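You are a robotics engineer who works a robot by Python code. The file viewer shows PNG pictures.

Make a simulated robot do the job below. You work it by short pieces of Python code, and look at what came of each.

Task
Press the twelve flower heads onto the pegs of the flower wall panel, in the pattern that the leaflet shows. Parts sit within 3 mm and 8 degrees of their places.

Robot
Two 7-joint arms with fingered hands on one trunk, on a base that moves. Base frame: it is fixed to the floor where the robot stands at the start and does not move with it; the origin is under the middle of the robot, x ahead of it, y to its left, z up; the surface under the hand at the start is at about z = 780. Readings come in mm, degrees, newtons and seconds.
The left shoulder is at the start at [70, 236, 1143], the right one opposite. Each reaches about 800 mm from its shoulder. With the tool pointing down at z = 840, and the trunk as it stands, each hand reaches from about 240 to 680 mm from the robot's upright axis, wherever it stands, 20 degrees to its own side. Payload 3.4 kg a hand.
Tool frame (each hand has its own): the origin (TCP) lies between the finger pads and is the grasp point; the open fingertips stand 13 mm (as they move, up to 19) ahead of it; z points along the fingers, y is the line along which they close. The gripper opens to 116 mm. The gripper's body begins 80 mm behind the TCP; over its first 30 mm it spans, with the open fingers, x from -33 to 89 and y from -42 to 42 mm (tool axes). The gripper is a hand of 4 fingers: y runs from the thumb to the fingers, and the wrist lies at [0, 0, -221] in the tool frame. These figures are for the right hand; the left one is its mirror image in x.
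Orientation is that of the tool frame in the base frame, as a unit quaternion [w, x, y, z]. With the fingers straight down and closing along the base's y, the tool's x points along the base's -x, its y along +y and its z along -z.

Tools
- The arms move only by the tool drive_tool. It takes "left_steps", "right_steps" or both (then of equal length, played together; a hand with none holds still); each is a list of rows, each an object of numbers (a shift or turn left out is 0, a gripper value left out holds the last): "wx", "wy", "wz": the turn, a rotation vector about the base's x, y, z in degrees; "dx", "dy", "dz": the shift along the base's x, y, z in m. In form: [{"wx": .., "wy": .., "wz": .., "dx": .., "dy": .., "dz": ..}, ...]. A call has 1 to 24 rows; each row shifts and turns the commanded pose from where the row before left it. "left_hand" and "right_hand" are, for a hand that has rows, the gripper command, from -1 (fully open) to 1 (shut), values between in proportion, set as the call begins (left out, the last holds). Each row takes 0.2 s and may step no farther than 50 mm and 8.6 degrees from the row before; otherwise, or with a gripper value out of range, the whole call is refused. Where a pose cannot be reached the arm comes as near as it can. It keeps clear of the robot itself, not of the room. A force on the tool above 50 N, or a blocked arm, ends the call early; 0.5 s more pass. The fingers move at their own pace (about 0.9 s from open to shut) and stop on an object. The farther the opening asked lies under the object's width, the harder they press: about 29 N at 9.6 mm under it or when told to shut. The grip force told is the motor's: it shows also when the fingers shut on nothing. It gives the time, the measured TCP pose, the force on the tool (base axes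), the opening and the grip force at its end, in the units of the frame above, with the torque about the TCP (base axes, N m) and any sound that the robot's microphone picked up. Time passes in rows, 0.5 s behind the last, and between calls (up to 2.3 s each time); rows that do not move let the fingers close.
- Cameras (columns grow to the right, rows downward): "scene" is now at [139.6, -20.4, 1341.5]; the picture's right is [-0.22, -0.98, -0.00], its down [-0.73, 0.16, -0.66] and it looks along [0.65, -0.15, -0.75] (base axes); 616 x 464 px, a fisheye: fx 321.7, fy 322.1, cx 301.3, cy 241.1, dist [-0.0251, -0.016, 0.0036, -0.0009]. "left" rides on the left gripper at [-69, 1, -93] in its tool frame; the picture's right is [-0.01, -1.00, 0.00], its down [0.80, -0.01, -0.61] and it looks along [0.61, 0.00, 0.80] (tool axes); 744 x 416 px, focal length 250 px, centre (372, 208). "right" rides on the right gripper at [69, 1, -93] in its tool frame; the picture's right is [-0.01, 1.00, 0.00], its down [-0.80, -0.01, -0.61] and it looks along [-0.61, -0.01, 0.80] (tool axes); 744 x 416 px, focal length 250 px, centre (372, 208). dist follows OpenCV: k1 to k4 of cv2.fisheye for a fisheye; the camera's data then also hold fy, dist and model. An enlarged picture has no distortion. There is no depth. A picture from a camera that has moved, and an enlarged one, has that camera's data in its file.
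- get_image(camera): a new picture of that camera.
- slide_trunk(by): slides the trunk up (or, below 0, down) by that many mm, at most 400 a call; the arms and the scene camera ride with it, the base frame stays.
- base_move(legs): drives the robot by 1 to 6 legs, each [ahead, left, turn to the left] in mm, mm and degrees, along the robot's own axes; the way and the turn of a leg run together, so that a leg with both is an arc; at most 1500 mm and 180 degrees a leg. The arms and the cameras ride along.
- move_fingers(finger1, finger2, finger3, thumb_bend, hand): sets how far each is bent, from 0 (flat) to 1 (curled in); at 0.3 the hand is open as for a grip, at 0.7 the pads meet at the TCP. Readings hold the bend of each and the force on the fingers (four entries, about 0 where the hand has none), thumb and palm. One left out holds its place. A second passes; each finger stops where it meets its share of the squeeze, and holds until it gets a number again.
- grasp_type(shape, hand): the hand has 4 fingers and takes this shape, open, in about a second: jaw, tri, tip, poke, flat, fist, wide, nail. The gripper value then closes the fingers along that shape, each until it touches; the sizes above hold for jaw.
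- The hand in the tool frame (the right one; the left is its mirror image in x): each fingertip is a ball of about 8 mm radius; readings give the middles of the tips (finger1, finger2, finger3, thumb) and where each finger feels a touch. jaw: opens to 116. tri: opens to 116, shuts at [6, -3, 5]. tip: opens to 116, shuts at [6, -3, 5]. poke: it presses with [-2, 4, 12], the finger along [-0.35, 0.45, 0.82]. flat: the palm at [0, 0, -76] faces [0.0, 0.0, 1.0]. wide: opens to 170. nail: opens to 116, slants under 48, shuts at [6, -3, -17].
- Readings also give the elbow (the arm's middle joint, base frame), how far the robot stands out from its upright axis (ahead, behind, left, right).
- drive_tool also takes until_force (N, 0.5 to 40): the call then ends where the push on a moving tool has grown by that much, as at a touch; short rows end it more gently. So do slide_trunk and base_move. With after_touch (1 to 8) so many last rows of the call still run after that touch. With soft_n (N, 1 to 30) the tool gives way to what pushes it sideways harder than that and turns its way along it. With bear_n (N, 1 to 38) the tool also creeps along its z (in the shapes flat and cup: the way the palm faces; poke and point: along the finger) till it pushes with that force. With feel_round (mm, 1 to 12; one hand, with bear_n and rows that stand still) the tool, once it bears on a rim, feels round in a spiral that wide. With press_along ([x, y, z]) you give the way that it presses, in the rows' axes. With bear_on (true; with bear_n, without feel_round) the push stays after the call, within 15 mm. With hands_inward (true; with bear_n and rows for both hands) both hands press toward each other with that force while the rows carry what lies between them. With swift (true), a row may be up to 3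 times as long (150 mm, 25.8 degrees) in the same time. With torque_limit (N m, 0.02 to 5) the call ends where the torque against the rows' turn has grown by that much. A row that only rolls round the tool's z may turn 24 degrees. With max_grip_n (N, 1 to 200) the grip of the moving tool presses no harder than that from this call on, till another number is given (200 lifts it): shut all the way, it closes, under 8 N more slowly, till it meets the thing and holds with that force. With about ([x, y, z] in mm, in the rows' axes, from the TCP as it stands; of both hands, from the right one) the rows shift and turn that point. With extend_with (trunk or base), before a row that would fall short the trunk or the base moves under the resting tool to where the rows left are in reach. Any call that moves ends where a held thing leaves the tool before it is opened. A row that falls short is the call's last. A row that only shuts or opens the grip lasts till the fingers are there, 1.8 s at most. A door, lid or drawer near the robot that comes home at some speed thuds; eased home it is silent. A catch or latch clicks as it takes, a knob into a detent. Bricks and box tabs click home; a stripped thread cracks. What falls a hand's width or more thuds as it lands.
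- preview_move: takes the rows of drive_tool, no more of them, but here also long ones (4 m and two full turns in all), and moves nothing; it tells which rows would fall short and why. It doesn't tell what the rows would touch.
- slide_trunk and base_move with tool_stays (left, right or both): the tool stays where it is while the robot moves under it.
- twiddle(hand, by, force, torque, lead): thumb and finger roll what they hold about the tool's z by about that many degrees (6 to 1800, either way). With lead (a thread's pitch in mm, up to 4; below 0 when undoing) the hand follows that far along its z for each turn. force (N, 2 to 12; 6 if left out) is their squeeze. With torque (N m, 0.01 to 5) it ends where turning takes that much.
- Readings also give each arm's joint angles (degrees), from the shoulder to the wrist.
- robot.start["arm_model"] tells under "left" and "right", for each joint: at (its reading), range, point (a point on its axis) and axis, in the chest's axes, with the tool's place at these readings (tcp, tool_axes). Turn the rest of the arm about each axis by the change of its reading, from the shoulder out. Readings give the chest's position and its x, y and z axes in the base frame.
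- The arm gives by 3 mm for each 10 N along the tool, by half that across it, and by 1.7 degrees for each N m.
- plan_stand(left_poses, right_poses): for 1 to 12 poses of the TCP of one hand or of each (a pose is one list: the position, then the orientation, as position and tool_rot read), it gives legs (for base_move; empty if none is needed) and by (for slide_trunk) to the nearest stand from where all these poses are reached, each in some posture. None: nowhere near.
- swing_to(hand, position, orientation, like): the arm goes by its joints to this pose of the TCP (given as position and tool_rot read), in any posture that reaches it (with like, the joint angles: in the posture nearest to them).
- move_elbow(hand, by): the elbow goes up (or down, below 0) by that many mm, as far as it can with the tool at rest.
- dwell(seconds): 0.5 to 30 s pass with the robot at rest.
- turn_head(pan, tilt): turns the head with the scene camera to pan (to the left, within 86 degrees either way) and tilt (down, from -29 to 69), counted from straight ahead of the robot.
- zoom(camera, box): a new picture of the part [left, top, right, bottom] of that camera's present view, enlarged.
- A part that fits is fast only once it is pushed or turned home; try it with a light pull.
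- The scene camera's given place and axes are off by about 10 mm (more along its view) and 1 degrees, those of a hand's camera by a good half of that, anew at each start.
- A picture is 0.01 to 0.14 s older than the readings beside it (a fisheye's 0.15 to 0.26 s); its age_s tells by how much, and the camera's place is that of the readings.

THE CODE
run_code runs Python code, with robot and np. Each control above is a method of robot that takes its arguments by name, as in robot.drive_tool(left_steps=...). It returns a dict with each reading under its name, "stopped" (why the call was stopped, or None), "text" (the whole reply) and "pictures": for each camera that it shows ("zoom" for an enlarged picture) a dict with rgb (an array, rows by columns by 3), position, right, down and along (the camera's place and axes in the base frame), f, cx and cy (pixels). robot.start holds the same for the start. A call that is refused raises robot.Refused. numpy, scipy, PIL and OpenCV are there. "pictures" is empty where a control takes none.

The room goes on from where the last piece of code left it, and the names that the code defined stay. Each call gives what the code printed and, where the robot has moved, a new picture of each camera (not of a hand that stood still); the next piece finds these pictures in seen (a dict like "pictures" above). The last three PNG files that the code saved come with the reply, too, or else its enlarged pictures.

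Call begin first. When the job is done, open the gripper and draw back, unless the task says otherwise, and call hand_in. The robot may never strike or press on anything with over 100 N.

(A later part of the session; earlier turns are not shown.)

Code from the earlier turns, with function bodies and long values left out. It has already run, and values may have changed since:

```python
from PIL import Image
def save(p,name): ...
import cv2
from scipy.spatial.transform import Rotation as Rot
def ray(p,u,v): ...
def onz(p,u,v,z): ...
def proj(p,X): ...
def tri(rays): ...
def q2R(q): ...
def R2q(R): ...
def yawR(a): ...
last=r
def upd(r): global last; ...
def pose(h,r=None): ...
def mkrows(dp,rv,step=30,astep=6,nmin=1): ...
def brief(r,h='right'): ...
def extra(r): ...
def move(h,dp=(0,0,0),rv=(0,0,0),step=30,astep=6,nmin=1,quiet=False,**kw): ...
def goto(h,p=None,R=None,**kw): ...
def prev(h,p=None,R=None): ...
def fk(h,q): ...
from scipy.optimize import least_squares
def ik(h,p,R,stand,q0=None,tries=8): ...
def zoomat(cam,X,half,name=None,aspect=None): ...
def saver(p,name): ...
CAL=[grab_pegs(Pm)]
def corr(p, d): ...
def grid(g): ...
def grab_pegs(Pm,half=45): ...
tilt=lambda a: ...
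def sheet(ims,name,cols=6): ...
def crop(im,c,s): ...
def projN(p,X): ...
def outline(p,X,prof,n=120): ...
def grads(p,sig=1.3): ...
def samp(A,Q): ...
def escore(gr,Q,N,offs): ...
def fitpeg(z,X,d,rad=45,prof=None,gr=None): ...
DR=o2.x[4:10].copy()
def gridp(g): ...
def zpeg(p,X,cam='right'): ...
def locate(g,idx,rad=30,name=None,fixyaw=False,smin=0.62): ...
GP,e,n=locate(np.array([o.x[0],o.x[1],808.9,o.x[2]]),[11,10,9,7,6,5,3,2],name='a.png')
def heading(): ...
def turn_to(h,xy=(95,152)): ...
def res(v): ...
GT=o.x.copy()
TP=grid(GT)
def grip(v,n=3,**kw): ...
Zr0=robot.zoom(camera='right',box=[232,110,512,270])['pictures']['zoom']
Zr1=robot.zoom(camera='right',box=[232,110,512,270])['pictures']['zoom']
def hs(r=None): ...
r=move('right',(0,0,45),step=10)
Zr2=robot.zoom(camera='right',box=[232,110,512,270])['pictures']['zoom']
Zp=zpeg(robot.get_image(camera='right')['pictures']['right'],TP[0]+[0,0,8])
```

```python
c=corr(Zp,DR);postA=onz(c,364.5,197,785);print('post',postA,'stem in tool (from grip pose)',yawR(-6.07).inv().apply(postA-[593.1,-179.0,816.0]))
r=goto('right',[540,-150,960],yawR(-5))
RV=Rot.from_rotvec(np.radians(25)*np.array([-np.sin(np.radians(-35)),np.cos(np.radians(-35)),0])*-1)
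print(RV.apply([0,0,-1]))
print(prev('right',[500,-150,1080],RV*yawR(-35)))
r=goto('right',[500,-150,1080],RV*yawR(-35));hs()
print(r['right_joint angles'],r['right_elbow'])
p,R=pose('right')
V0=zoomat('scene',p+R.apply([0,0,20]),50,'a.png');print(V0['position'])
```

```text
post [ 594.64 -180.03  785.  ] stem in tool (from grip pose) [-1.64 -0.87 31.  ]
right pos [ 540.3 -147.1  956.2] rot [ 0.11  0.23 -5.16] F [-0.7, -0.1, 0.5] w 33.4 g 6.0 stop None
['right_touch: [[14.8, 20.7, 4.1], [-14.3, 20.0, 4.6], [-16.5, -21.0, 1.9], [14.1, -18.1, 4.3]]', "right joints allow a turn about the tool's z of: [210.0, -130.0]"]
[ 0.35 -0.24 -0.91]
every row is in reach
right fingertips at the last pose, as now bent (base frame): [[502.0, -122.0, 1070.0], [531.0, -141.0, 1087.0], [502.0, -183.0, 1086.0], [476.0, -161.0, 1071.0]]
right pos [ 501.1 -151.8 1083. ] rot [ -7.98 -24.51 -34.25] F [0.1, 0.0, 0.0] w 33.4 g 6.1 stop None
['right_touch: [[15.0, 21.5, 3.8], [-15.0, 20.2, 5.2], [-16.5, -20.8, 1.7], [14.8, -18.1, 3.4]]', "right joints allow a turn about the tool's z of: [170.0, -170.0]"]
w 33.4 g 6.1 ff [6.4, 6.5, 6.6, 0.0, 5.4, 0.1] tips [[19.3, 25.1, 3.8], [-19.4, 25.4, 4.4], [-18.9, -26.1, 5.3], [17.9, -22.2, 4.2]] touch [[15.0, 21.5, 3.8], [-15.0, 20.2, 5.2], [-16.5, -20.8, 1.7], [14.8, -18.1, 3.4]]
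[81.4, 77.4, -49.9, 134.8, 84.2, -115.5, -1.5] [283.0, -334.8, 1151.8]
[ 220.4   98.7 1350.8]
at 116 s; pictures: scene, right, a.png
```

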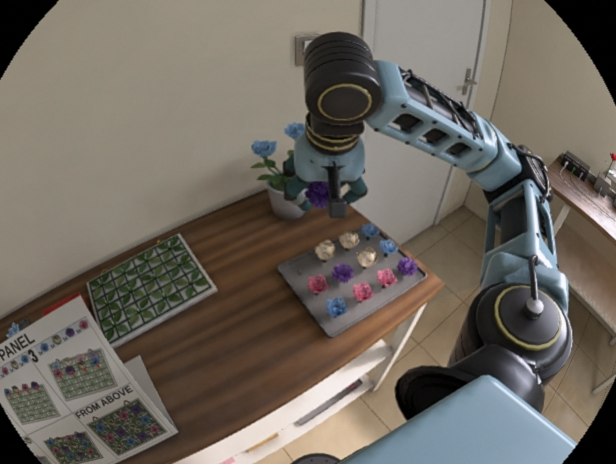

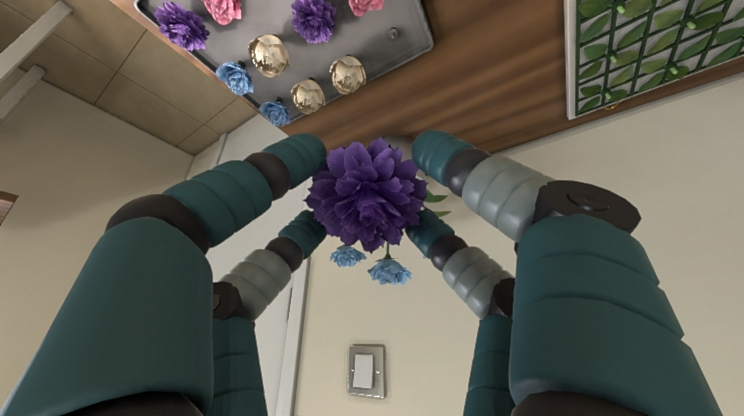

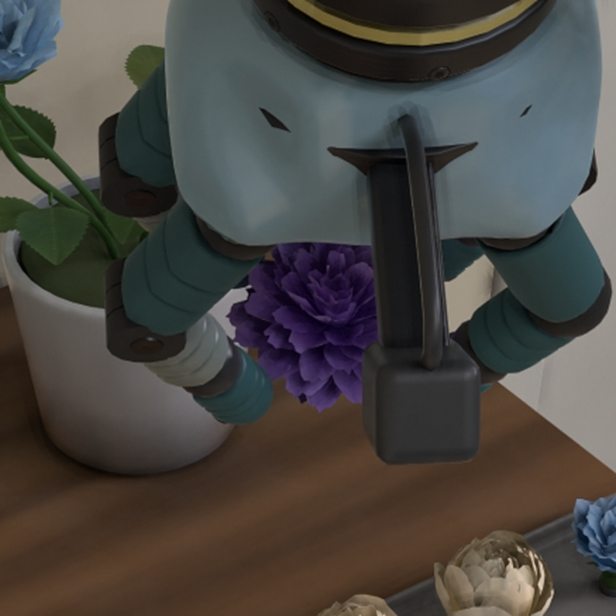

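```python
RV=Rot.from_rotvec(np.radians(20)*np.array([-np.sin(np.radians(-42)),np.cos(np.radians(-42)),0]))
print(RV.apply([0,0,-1]))
print(prev('right',[480,-140,1100],RV*yawR(-42)))
r=goto('right',[480,-140,1100],RV*yawR(-42));hs()
print(r['right_joint angles'],r['right_elbow'])
p,R=pose('right')
V0=zoomat('scene',p+R.apply([0,0,20]),50,'a.png');print(V0['position'])
```

```text
[-0.25  0.23 -0.94]
every row is in reach
right fingertips at the last pose, as now bent (base frame): [[482.0, -107.0, 1102.0], [509.0, -131.0, 1089.0], [474.0, -169.0, 1088.0], [451.0, -143.0, 1101.0]]
right pos [ 480.3 -138.8 1099.7] rot [  7.54  18.96 -41.7 ] F [-0.1, -0.7, 0.5] w 33.4 g 6.8 stop None
['right_touch: [[14.6, 19.8, 4.9], [-14.8, 20.7, 4.7], [-16.3, -21.5, 2.4], [14.9, -18.3, 3.9]]', "right joints allow a turn about the tool's z of: [180.0, -160.0]"]
w 33.4 g 6.8 ff [6.2, 6.5, 6.5, 0.0, 5.4, 0.0] tips [[19.3, 25.1, 3.8], [-19.4, 25.4, 4.4], [-18.9, -26.1, 5.3], [17.9, -22.2, 4.2]] touch [[14.6, 19.8, 4.9], [-14.8, 20.7, 4.7], [-16.3, -21.5, 2.4], [14.9, -18.3, 3.9]]
[109.4, 75.1, -83.8, 104.0, 123.3, -115.3, -3.5] [291.8, -333.7, 1185.0]
[ 220.3   98.4 1353.5]
at 118 s; pictures: scene, right, a.png
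```

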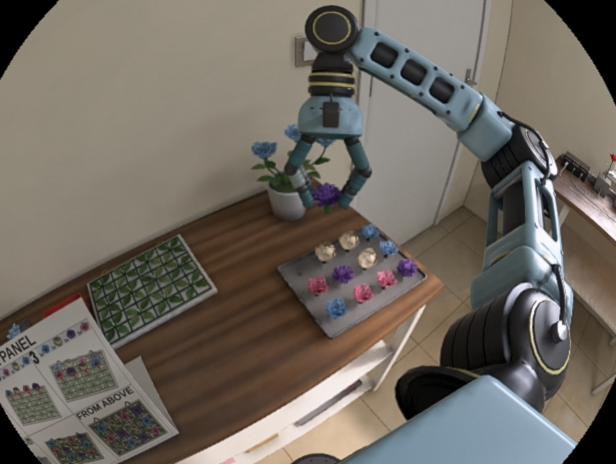

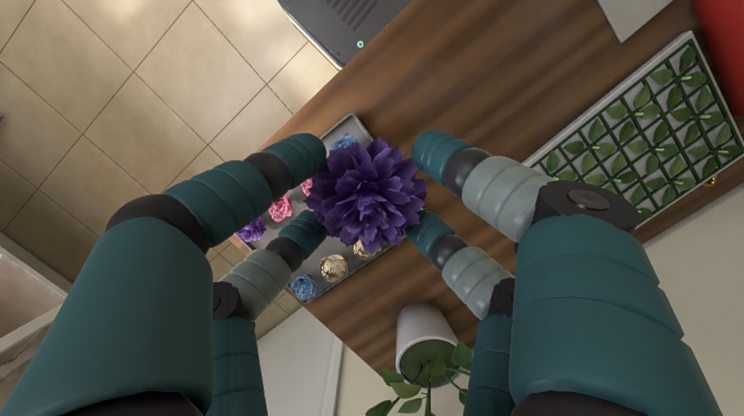

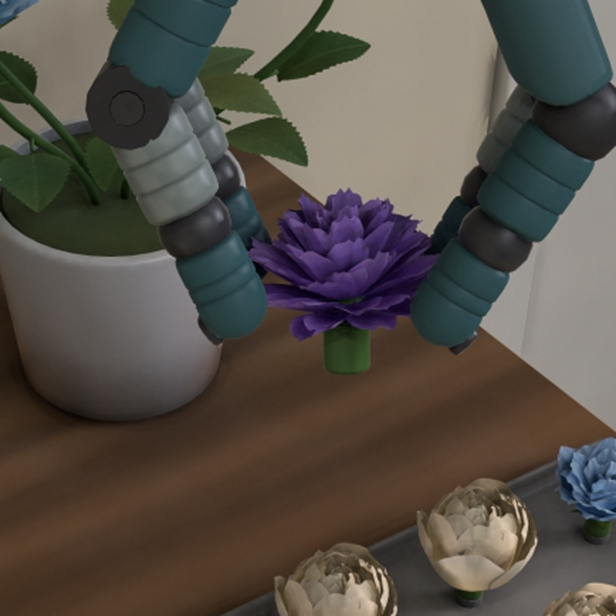

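```python
VS=[(pose('right'),V0)]
for a in (-132,48,108):
    if a==48: r=goto('right',None,RV*yawR(-42),quiet=True)
    r=goto('right',[480,-140,1100],RV*yawR(a));
    r=upd(robot.dwell(seconds=0.5))
    p,R=pose('right');VS.append(((p,R),zoomat('scene',p+R.apply([0,0,20]),50)))
ims=[cv2.resize(crop(z['rgb'],(347,330),100),None,fx=3,fy=3,interpolation=cv2.INTER_CUBIC) for _,z in VS];sheet(ims,'a.png',2)
for (p,R),z in VS: print(projN(z,p+R.apply([0,0,31])),z['f'])
```

```text
right pos [ 480.2 -139.6 1097.9] rot [ -10.15   23.04 -130.44] F [-0.8, 0.5, -0.5] w 33.4 g 5.6 stop None
['right_touch: [[15.5, 20.7, 4.3], [-15.0, 20.3, 4.9], [-16.9, -21.0, 2.1], [14.9, -18.1, 4.3]]', "right joints allow a turn about the tool's z of: [90.0, -250.0]"]
right pos [ 479.  -142.9 1100.6] rot [18.86  7.95 47.79] F [-0.7, 0.3, 0.1] w 33.2 g 6.0 stop None
['right_touch: [[14.5, 19.9, 5.0], [-15.3, 20.5, 4.8], [-15.8, -20.5, 3.7], [14.6, -18.2, 4.1]]', "right joints allow a turn about the tool's z of: [270.0, -70.0]"]
right pos [ 480.8 -137.4 1100.2] rot [ 23.44  -2.41 106.5 ] F [0.1, -0.5, -0.2] w 33.2 g 5.6 stop None
['right_touch: [[15.4, 20.1, 5.5], [-15.5, 20.2, 4.7], [-15.7, -21.3, 3.2], [14.3, -17.6, 3.4]]', "right joints allow a turn about the tool's z of: [330.0, -10.0]"]
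[299.61 362.8 ] 1904.4
[299.94 362.73] 1904.4
[298.52 363.9 ] 1896.5
[300.04 364.19] 1901.8
at 133 s; pictures: scene, right, a.png
```

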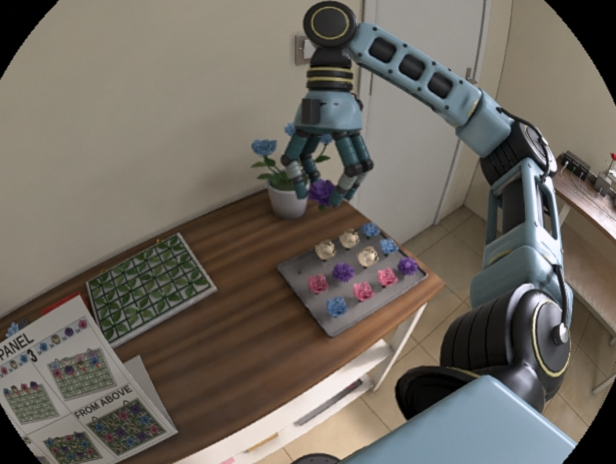

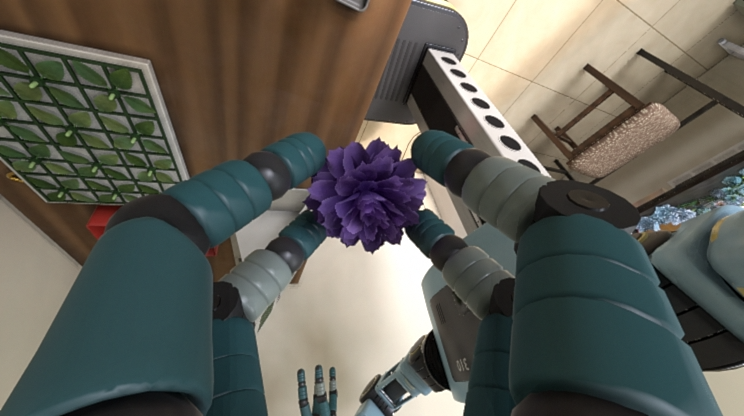

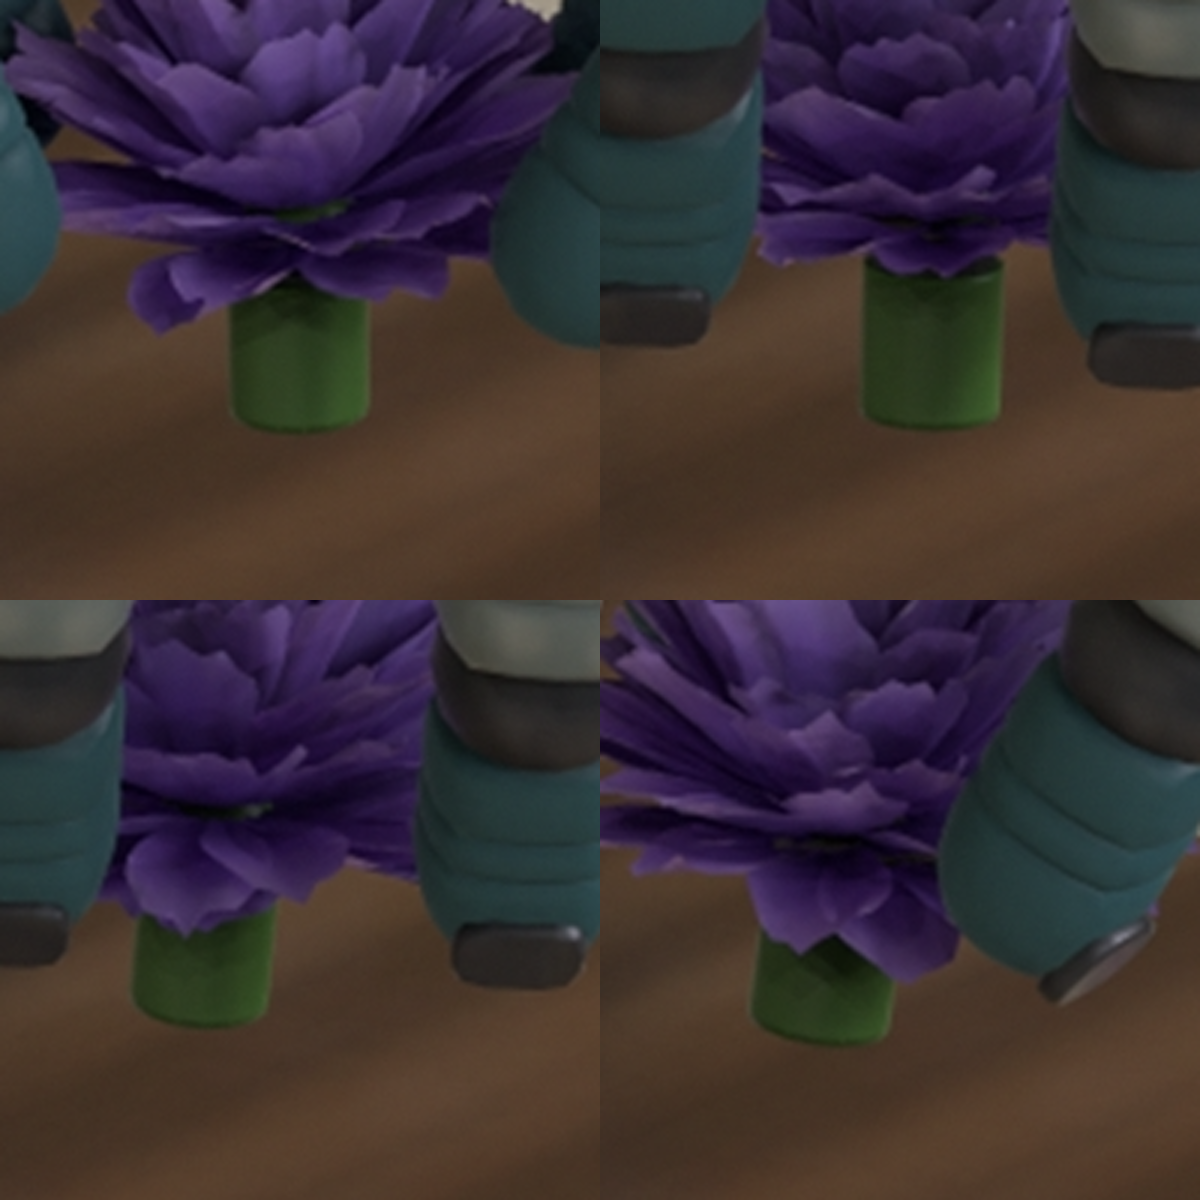

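```python
r=goto('right',[480,-140,1100],RV*yawR(-42));hs()
Zr3=robot.zoom(camera='right',box=[232,110,512,270])['pictures']['zoom']
p,R=pose('right');VS.append(((p,R),zoomat('scene',p+R.apply([0,0,20]),50,'b.png')));print(projN(VS[-1][1],p+R.apply([0,0,31])))
def gg(z):
    im=np.asarray(z['rgb']).astype(np.float32);im=np.clip(im*(70/im[150:300,280:450].mean()),0,255).astype(np.uint8)
    im=im.copy()
    for x in range(0,744,50): im[::4,x]=(255,255,0)
    for y in range(0,416,50): im[y,::4]=(255,255,0)
    return im[40:400,150:600]
sheet([gg(z) for z in (Zr0,Zr1,Zr2,Zr3)],'a.png',2)
```

```text
right pos [ 481.4 -139.4 1099.6] rot [  7.42  19.67 -41.46] F [-0.1, -0.2, -0.2] w 33.2 g 5.9 stop None
['right_touch: [[15.0, 19.7, 6.0], [-14.5, 19.8, 4.8], [-16.2, -21.1, 2.3], [15.1, -18.2, 4.2]]', "right joints allow a turn about the tool's z of: [180.0, -160.0]"]
w 33.2 g 5.9 ff [5.9, 6.0, 6.5, 0.1, 4.7, 0.0] tips [[19.3, 25.1, 3.8], [-19.4, 25.4, 4.4], [-18.7, -25.2, 3.8], [19.1, -23.5, 4.4]] touch [[15.0, 19.7, 6.0], [-14.5, 19.8, 4.8], [-16.2, -21.1, 2.3], [15.1, -18.2, 4.2]]
[299.71 364.04]
at 139 s; pictures: scene, right, b.png, a.png
```

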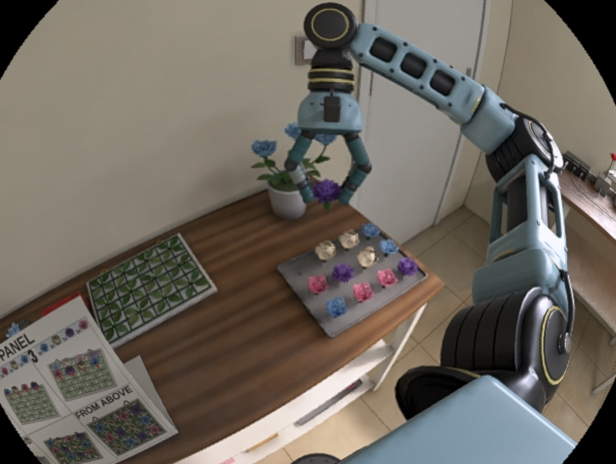

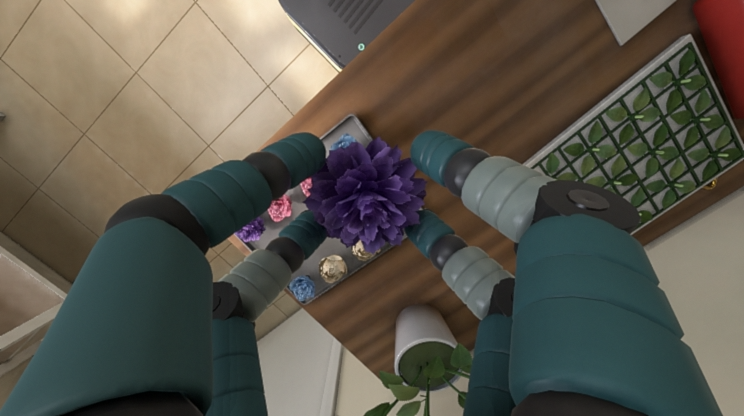

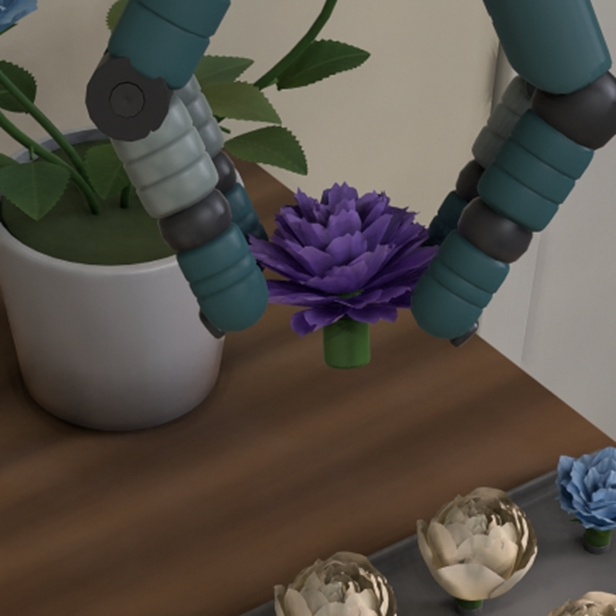

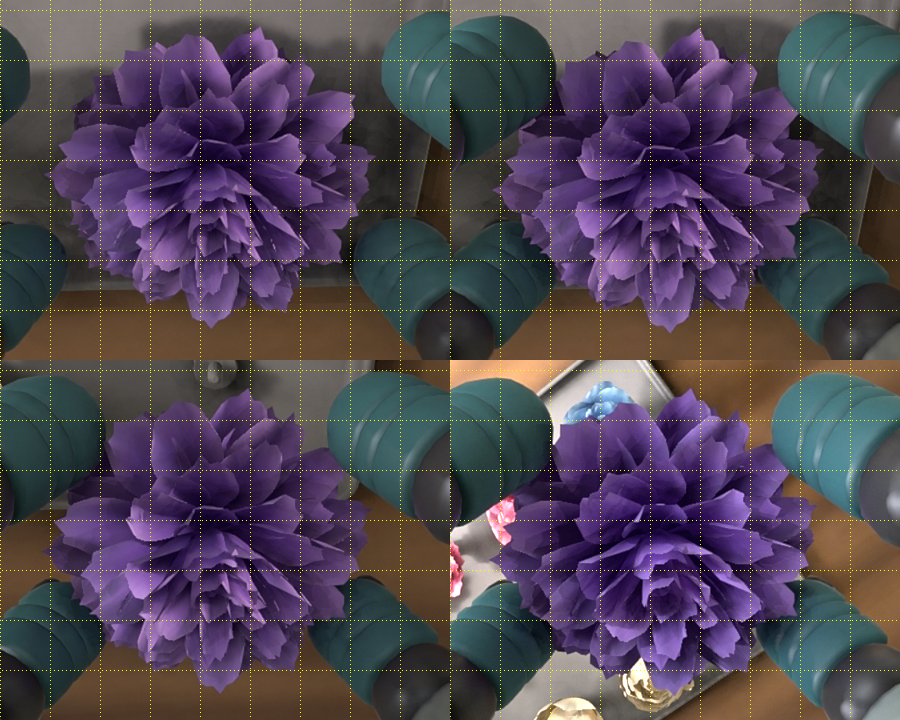

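```python
p,R=pose('right');c=corr(Zr3,DR);o_,d_=ray(c,369,277);o_=R.inv().apply(o_-p);d_=R.inv().apply(d_)
for zt in(-6,-3,0):print(o_+d_*(zt-o_[2])/d_[2])
r=goto('right',[400,-270,970],yawR(-30));print(r['right_joint angles'],r['right_elbow'])
r=turn_to(52);brief(r)
r=upd(robot.turn_head(pan=-58,tilt=42))
PG=gridp(GP)
r=goto('right',[740,60,930],yawR(0));print(r['right_joint angles'],r['right_elbow'])
r=goto('right',[PG[3][0]-3,PG[3][1],890],yawR(0));hs();print(r['right_joint angles'],r['right_elbow'])
g,e,n=locate(GP,[3,7,6],rad=45,name='a.png');print(g,e,n,g-GP)
Z=zoomat('scene',PG[3]+[0,0,25],50,'b.png')
```

```text
[-0.42  0.5  -6.  ]
[-2.87  0.47 -3.  ]
[-5.33  0.44  0.  ]
right pos [ 399.6 -270.1  970.7] rot [  0.23  -0.12 -30.02] F [0.4, -0.1, -0.5] w 31.0 g 4.5 stop None
['right_touch: [[13.8, 14.2, 6.0], [-14.9, 20.8, 5.1], [-15.0, -15.6, 3.8], [14.6, -16.7, 5.3]]', "right joints allow a turn about the tool's z of: [210.0, -130.0]"]
[107.6, 115.3, -93.7, 130.7, 92.5, -104.0, -40.1] [114.4, -344.7, 1116.0]
base [96.7, 152.3, 52.1] None ['right_touch: [-, [-14.7, 18.8, 5.4], [-15.2, -17.0, 4.0], [14.1, -16.8, 5.1]]']
right pos [612.5  96.5 969.5] rot [ 0.12  0.12 17.83] F [0.5, -0.4, 0.7] w 29.9 g 4.0 stop None
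right pos [739.1  59.2 929.5] rot [0.11 0.11 0.  ] F [1.0, 0.4, -0.5] w 30.3 g 6.3 stop None
['right_touch: [[14.6, 13.6, 6.0], [-14.8, 20.2, 4.9], [-15.0, -17.2, 4.0], [14.7, -17.3, 4.8]]', "right joints allow a turn about the tool's z of: [210.0, -120.0]"]
[102.2, 105.8, -97.4, 100.3, 87.6, -94.8, -43.5] [508.7, -142.4, 1127.0]
right pos [849.6  44.6 889.7] rot [0.11 0.11 0.  ] F [0.6, 0.2, 0.2] w 29.7 g 6.0 stop None
['right_touch: [[15.0, 14.3, 5.9], [-15.7, 19.9, 4.7], [-14.9, -17.1, 4.2], [15.2, -17.7, 4.2]]', "right joints allow a turn about the tool's z of: [230.0, -100.0]"]
w 29.7 g 6.0 ff [1.4, 5.8, 2.5, 0.1, 4.9, 0.0] tips [[19.5, 18.5, 2.8], [-19.2, 23.9, 4.8], [-18.9, -21.8, 4.4], [18.9, -22.0, 3.6]] touch [[15.0, 14.3, 5.9], [-15.7, 19.9, 4.7], [-14.9, -17.1, 4.2], [15.2, -17.7, 4.2]]
[95.4, 85.9, -103.1, 61.2, 94.2, -83.3, -63.1] [569.7, -68.9, 1143.8]
peg 3 weak 0.45
peg 7 weak 0.38
peg 6 weak 0.25
[783.45 148.9  809.26  -0.12] 99 0 [0. 0. 0. 0.]
at 148 s; pictures: scene, right, left, a.png, b.png
```

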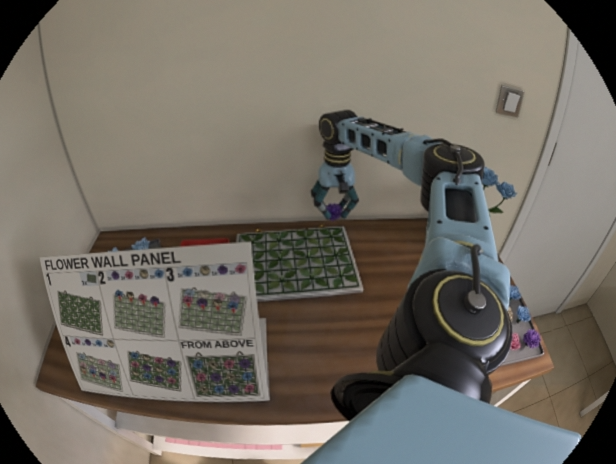

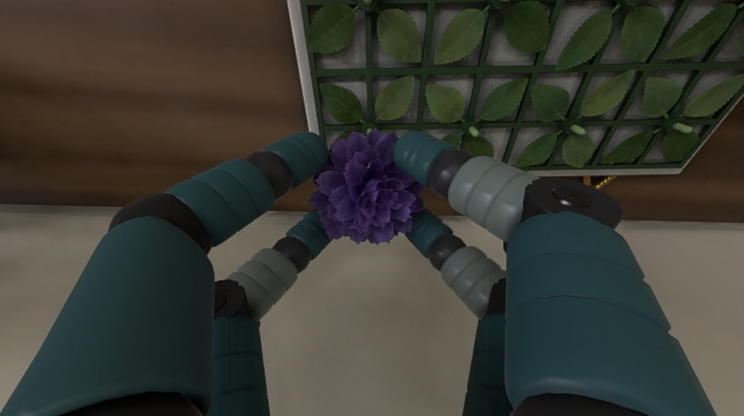

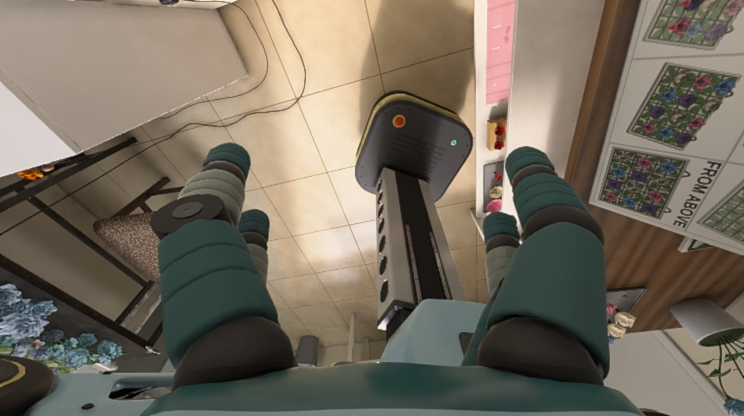

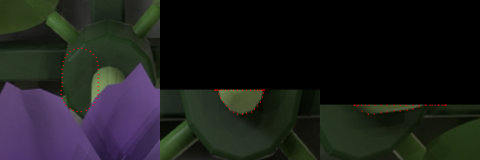

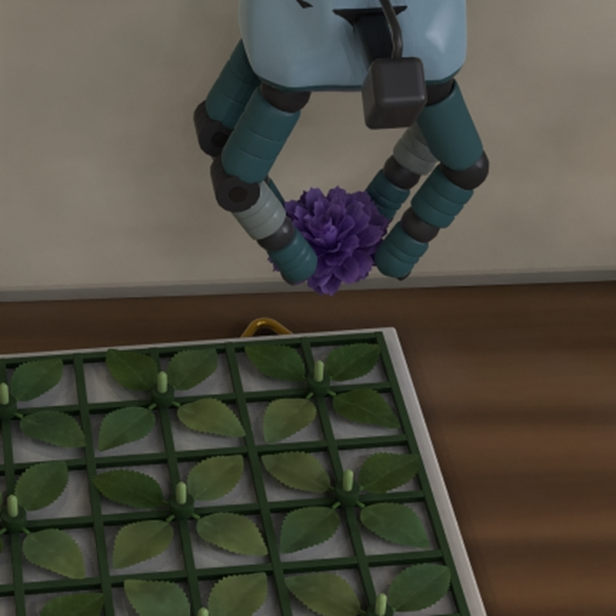

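```python
Zr4=robot.zoom(camera='right',box=[232,110,512,270])['pictures']['zoom']
r=goto('right',[770,60,880],yawR(-80),astep=8);hs()
VS=[]
p,R=pose('right');VS.append(((p,R),zoomat('scene',p+R.apply([0,0,10]),50)))
r=goto('right',[770,60,880],yawR(-170),astep=8);hs()
p,R=pose('right');VS.append(((p,R),zoomat('scene',p+R.apply([0,0,10]),50)))
Zr5=robot.zoom(camera='right',box=[232,110,512,270])['pictures']['zoom']
ims=[cv2.resize(crop(z['rgb'],(330,310),120),None,fx=3,fy=3,interpolation=cv2.INTER_CUBIC) for _,z in VS];sheet(ims,'a.png',2)
sheet([gg(z) for z in (Zr4,Zr5)],'b.png',2)
```

```text
right pos [771.9  60.4 881.3] rot [ -0.5    0.25 -79.86] F [-0.2, 0.0, 0.6] w 30.2 g 6.2 stop None
['right_touch: [[14.8, 13.8, 6.6], [-14.8, 20.1, 4.7], [-15.2, -16.5, 4.2], [15.6, -17.0, 5.5]]', "right joints allow a turn about the tool's z of: [140.0, -200.0]"]
w 30.2 g 6.2 ff [1.6, 5.7, 2.6, 0.0, 5.1, 0.0] tips [[19.5, 18.5, 2.8], [-19.2, 23.9, 4.8], [-18.9, -21.8, 4.4], [18.9, -22.0, 3.6]] touch [[14.8, 13.8, 6.6], [-14.8, 20.1, 4.7], [-15.2, -16.5, 4.2], [15.6, -17.0, 5.5]]
right pos [769.8  60.  879. ] rot [  -0.17   -0.17 -170.13] F [-0.5, 0.4, -0.6] w 29.5 g 5.8 stop None
['right_touch: [[14.7, 12.8, 5.8], [-15.3, 19.4, 4.6], [-15.6, -16.6, 4.2], [14.9, -17.1, 5.0]]', "right joints allow a turn about the tool's z of: [40.0, -290.0]"]
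w 29.5 g 5.8 ff [1.5, 6.2, 2.5, 0.1, 5.4, 0.0] tips [[19.5, 18.5, 2.8], [-19.2, 23.9, 4.8], [-18.9, -21.8, 4.4], [18.9, -22.0, 3.6]] touch [[14.7, 12.8, 5.8], [-15.3, 19.4, 4.6], [-15.6, -16.6, 4.2], [14.9, -17.1, 5.0]]
at 154 s; pictures: scene, right, a.png, b.png
```

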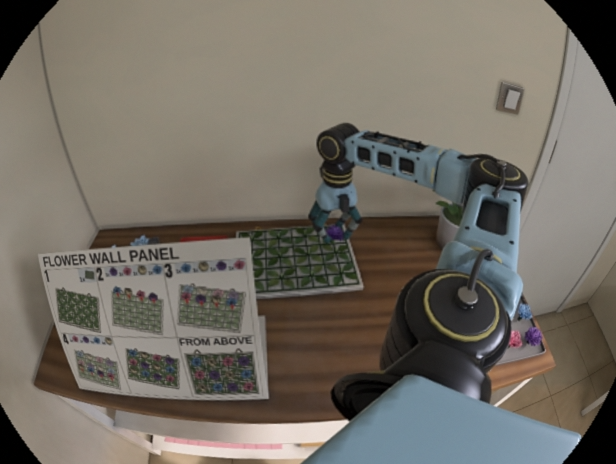

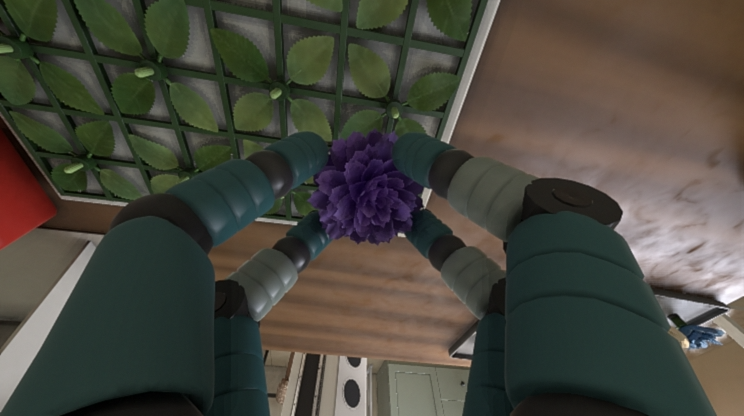

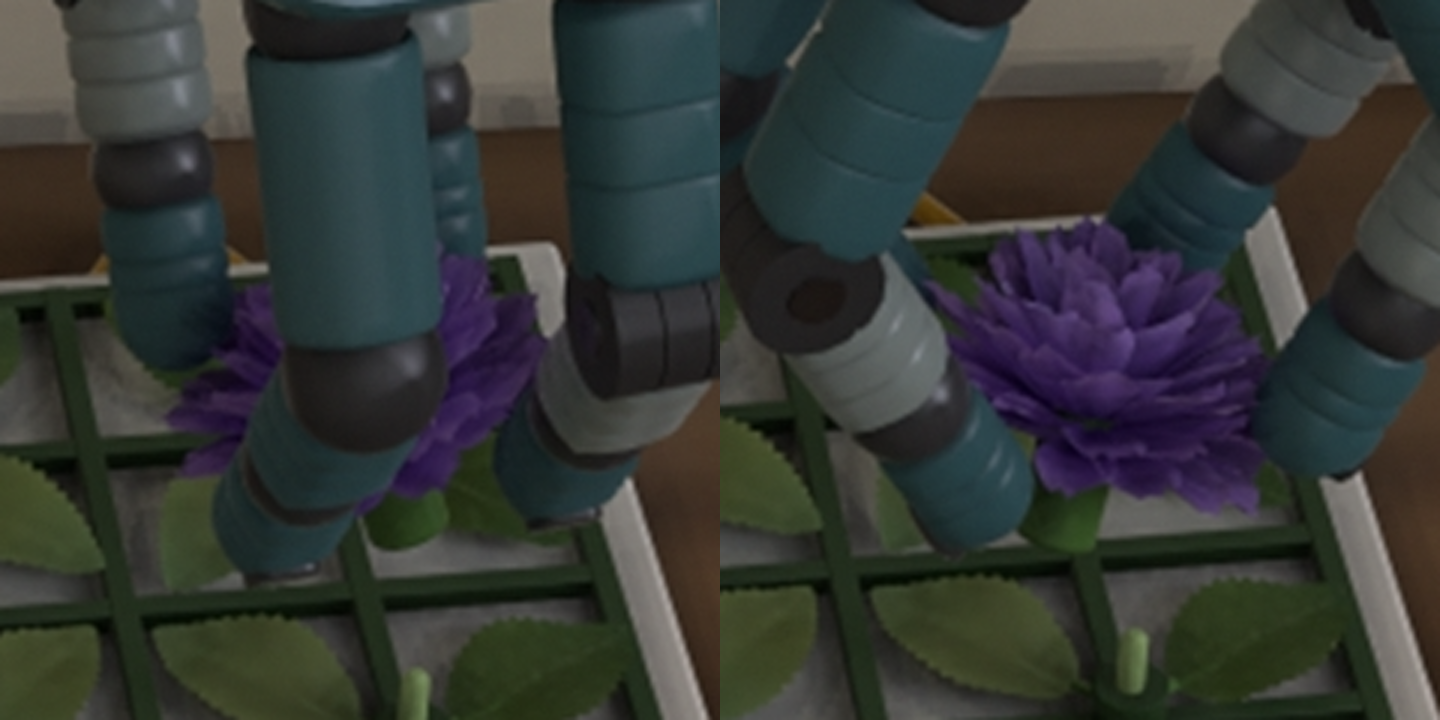

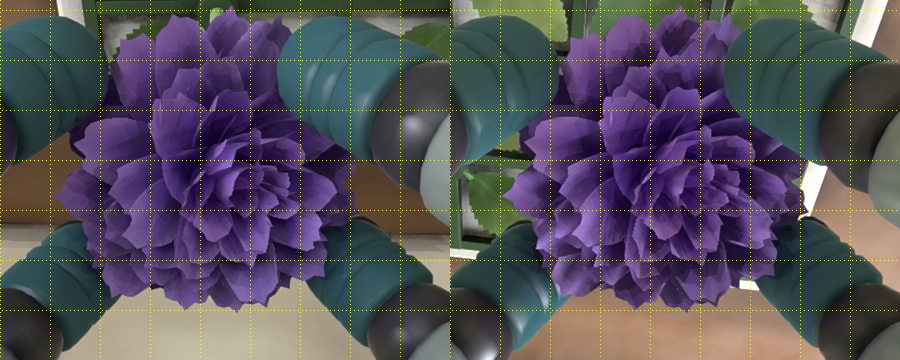

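```python
Zw=zoomat('scene',[783,100,805],52,'a.png')
for i in range(12):print(i,projN(Zw,PG[i]).round(1))
for (p,R),z in VS: print(projN(z,PG[7]))
print(onz(VS[0][1],348.3,413.3,809),onz(VS[1][1],347.7,400,809),PG[7])
def toolray(z,pR,uv):
    o_,d_=ray(z,*uv);return pR[1].inv().apply(o_-pR[0]),pR[1].inv().apply(d_)
def shifted(z,X,uv):
    o=dict(z);e=np.array(uv)-projN(z,X);o['cx']=z['cx']+e[0];o['cy']=z['cy']+e[1];return o
za=shifted(VS[0][1],PG[7],(348.3,414));zb=shifted(VS[1][1],PG[7],(347.7,400.7))
sb,e=tri([toolray(za,VS[0][0],(346,366)),toolray(zb,VS[1][0],(322.7,366.7))]);print('bottom',sb,e)
st,e=tri([toolray(corr(Zr5,DR),VS[1][0],(403,220)),toolray(zb,VS[1][0],(335,275))]);print('top',st,e)
ax=(sb-st)/np.linalg.norm(sb-st);print(ax,np.linalg.norm(sb-st),np.degrees(np.arccos(ax[2])))
```

```text
0 [-60.6 213.9]
1 [ 98.3 203.3]
2 [255.1 192.9]
3 [410.  182.6]
4 [-64.2 324.3]
5 [105.4 312.2]
6 [272.5 300.3]
7 [437.4 288.6]
8 [-68.3 450.6]
9 [113.4 436.7]
10 [292.4 423.1]
11 [468.7 409.6]
[327.32 405.02]
[326.28 396.73]
[777.81  36.17 809.  ] [780.72  35.53 809.  ] [783.23  43.9  809.26]
bottom [-8.84 -3.35 30.87] [np.float64(1.9952155423452622), np.float64(1.9952155423452511)]
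top [ 5.15  5.98 -3.71] [np.float64(0.14794143014351158), np.float64(0.14794143014351116)]
[-0.36 -0.24  0.9 ] 38.450505752337 25.93137157801185
at 154 s; pictures: a.png
```

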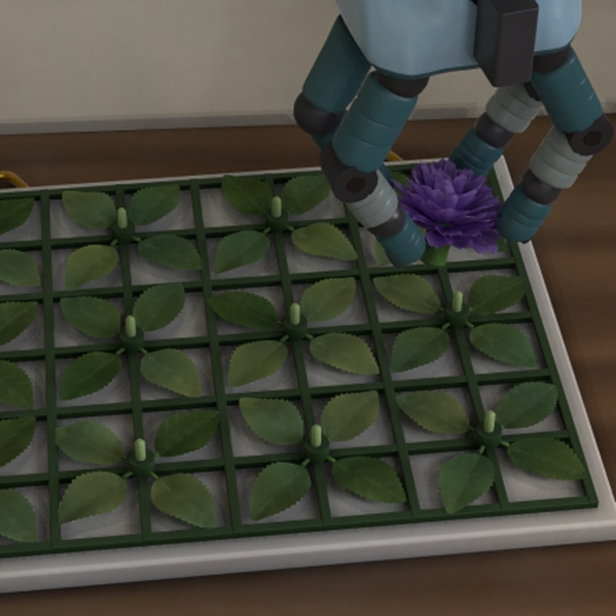

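```python
tipsW={1:(122,208.5),2:(277,197.5),5:(129.5,317),6:(294.5,304),7:(458,292),9:(140,440),10:(316,425.5),11:(490,411.5)}
obsS=[]
for i,uv in tipsW.items():
    zs=shifted(Zw,PG[i],(uv[0],uv[1]+1.5));u,s,Q=fitpeg(zs,PG[i],np.zeros(6),rad=6,gr=grads(Zw,0.9));obsS.append((Zw,PG[i],u));print(i,u,round(s,2))
def resS(d): return np.r_[np.concatenate([(projN(corr(z,d),X)-u)/0.3 for z,X,u in obsS]),d[:2]/7,d[2]/20,d[3:]/1.0]
o=least_squares(resS,np.zeros(6));DS=o.x;print(DS,np.abs(o.fun[:-6]).max()*0.3)
g,e,n=locate(GP,[10,9,6,5],rad=30,name='b.png');print(g-GP,e,n)
def truepose(g):
    p,R=pose('right');return p-(gridp(g).mean(0)-gridp(GP).mean(0)),R
TV=[(truepose(g),Zw)]
Image.fromarray(cv2.resize(crop(Zw['rgb'],(440,230),80),None,fx=6,fy=6,interpolation=cv2.INTER_CUBIC)).save('a.png')
c=corr(CAL[0]['full'],DR);print('table back edge',onz(c,372,285,780))
```

```text
1 [121.64 208.54] 0.95
2 [276.85 197.55] 0.92
5 [129.94 316.84] 0.95
6 [295.35 304.24] 0.94
7 [458.65 292.04] 0.91
9 [139.65 440.23] 0.96
10 [316.45 425.73] 0.95
11 [490.95 411.93] 0.94
[-5.73 -2.05 -7.69 -0.01 -0.28  0.24] 0.198216275727134
peg 10 weak 0.25
peg 9 weak 0.34
[-0.14  1.93  0.33  0.1 ] 0.002493641544019081 2
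table back edge [941.07  61.61 780.  ]
at 154 s; pictures: b.png, a.png
```

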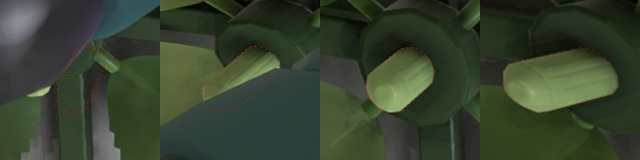

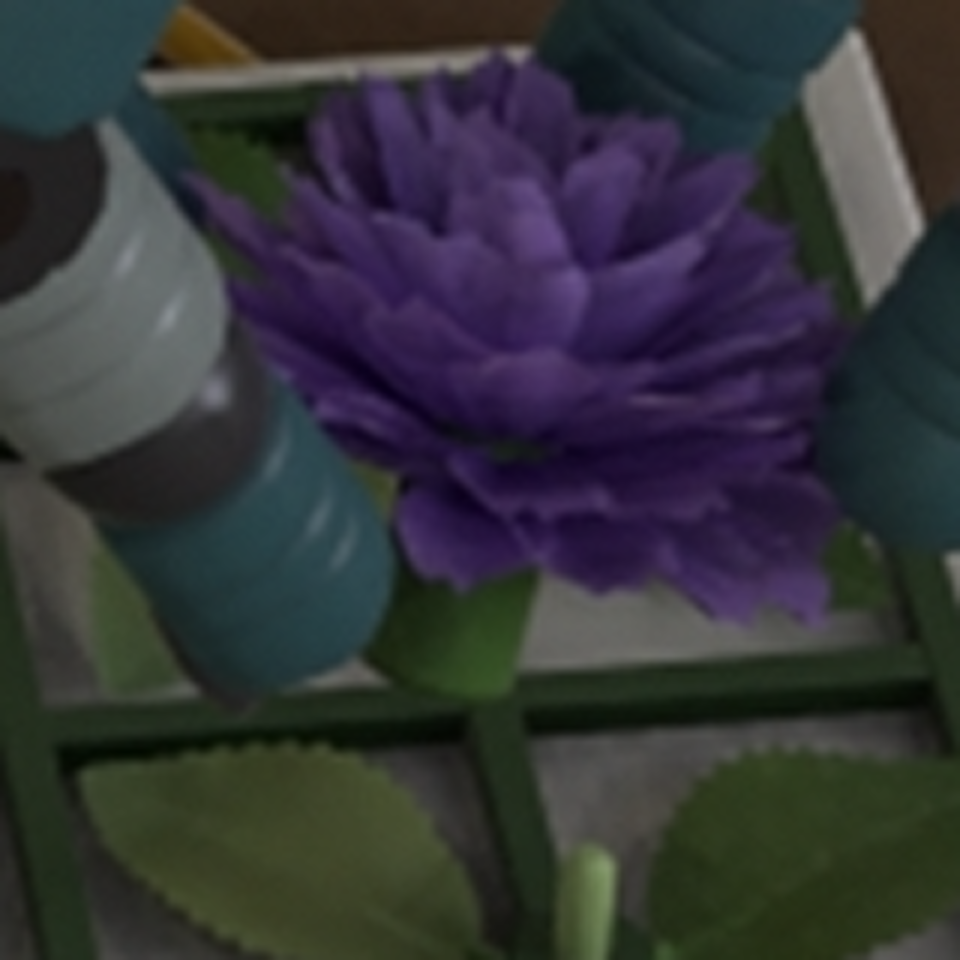

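```python
def headview(X,idx,half=52,rad=14):
    z=corr(zoomat('scene',X,half),DS);gr=grads(z,0.9);offs=[]
    for i in idx:
        u0=projN(z,PG[i])
        if not(15<u0[0]<600 and 15<u0[1]<580):continue
        u,s,Q=fitpeg(z,PG[i],np.zeros(6),rad=rad,gr=gr)
        if s>0.8:offs.append(u-u0)
    offs=np.array(offs);print('head offs',offs.round(1).tolist())
    if len(offs):
        m=np.median(offs,0);z['cx']+=m[0];z['cy']+=m[1]
    return z
def big(z,c,s,k): return cv2.resize(crop(z['rgb'],np.round(c),s),None,fx=k,fy=k,interpolation=cv2.INTER_CUBIC)
r=goto('right',[775,75,880],yawR(-88),astep=8);hs()
g,e,n=locate(GP,[10,6,2,5],rad=30,name='b.png');print(g-GP,e,n)
z=headview([783,100,805],[1,2,5,6,7,9,10,11])
TV.append((truepose(g),z))
pR=TV[-1][0];c=np.round(projN(z,pR[0]+pR[1].apply([0,0,15])));print(c)
Image.fromarray(big(z,c,80,6)).save('a.png')
Zr6=robot.zoom(camera='right',box=[232,110,512,270])['pictures']['zoom']
sheet([gg(z) for z in (Zr5,Zr6)],'c.png',2)
```

```text
right pos [775.6  75.4 880.7] rot [  0.13  -0.38 -87.89] F [0.8, -0.3, -0.1] w 30.0 g 6.1 stop None
['right_touch: [[15.8, 13.5, 6.2], [-15.5, 19.1, 4.8], [-15.3, -16.5, 3.7], [15.2, -17.0, 5.0]]', "right joints allow a turn about the tool's z of: [130.0, -210.0]"]
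w 30.0 g 6.1 ff [1.1, 6.4, 2.5, 0.0, 5.5, 0.0] tips [[18.7, 18.5, 2.0], [-19.2, 23.9, 4.8], [-18.9, -21.8, 4.4], [18.9, -22.0, 3.6]] touch [[15.8, 13.5, 6.2], [-15.5, 19.1, 4.8], [-15.3, -16.5, 3.7], [15.2, -17.0, 5.0]]
peg 2 weak 0.46
peg 5 weak 0.0
[-0.32  2.39 -0.54  0.03] 0.004181057708625576 2
head offs [[0.1, 0.1], [0.1, 0.1], [0.1, 0.3], [-0.1, 0.1], [0.2, 0.4], [0.2, 0.4], [0.1, 0.1], [0.3, 0.2]]
[401. 206.]
at 157 s; pictures: scene, right, b.png, a.png, c.png
```

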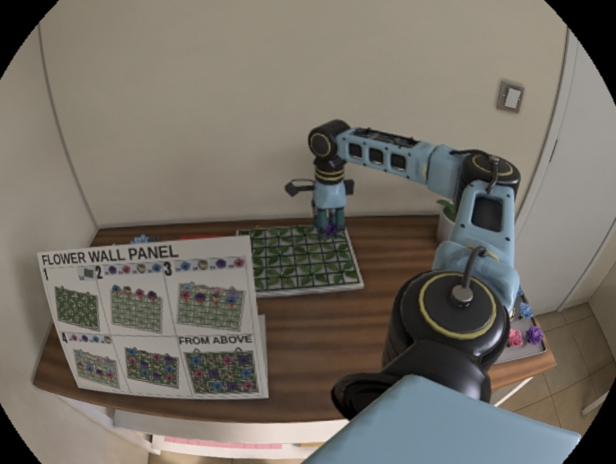

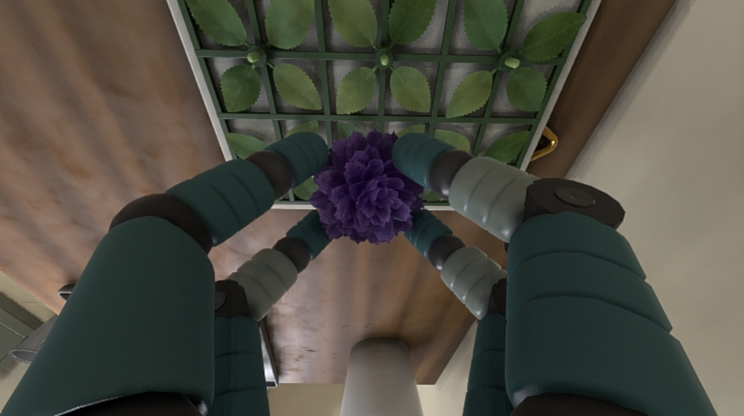

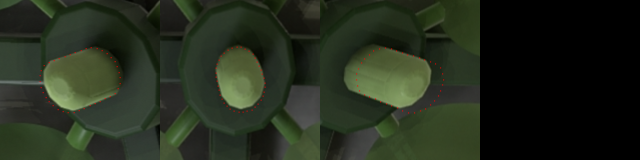

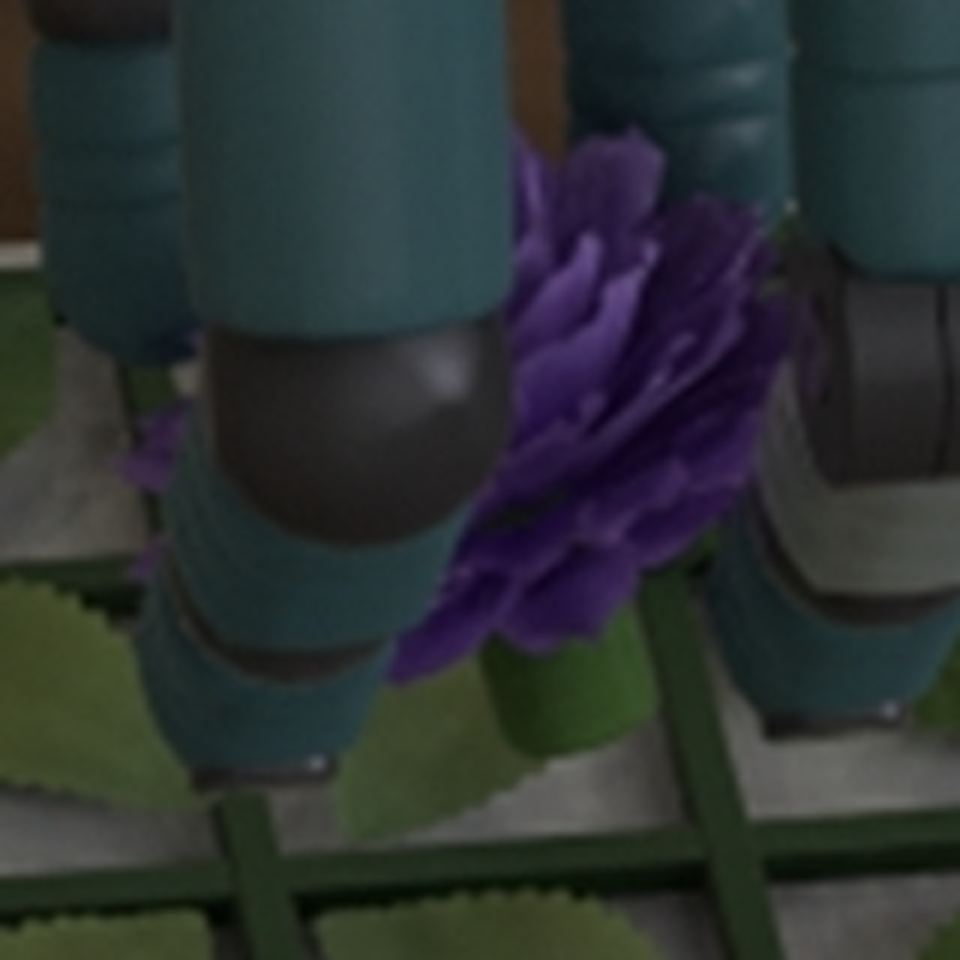

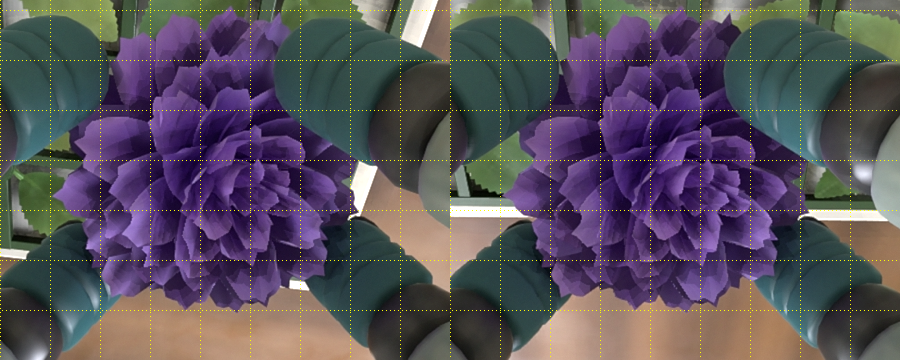

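```python
g,e,n=locate(GP,[10,6,2],rad=60,name='b.png');print(g-GP,e,n)
TV[1]=(truepose(g),TV[1][1]);TV[0]=(TV[0][0],corr(Zw,DS))
uvs=[(433.0,262.0),(418.3,245.7)];dirs=[(-27,115),(26,88)]
sb,e=tri([toolray(z,pR,uv) for (pR,z),uv in zip(TV,uvs)]);print('bottom',sb,e)
ns=[np.cross(toolray(z,pR,uv)[1],toolray(z,pR,np.array(uv)+np.array(d)*0.2)[1]) for (pR,z),uv,d in zip(TV,uvs,dirs)]
a2=np.cross(*ns);a2/=np.linalg.norm(a2)*np.sign(a2[2]);print('axis from edges',a2)
o_,d_=toolray(corr(Zr6,DR),pose('right'),(402,220))
ts=np.linspace(60,130,701);Xs=o_+ts[:,None]*d_;Ls=np.linalg.norm(Xs-sb,axis=1)
k=np.argmax(Ls<35);print('top',Xs[k],(sb-Xs[k])/35)
```

```text
[-0.37  2.49 -1.22  0.11] 0.02136986853140156 3
bottom [-6.49 -4.52 32.83] [np.float64(0.9523088605120434), np.float64(0.9523088605119823)]
axis from edges [-0.25 -0.26  0.93]
top [5.46 5.29 1.44] [-0.34 -0.28  0.9 ]
at 157 s; pictures: b.png
```

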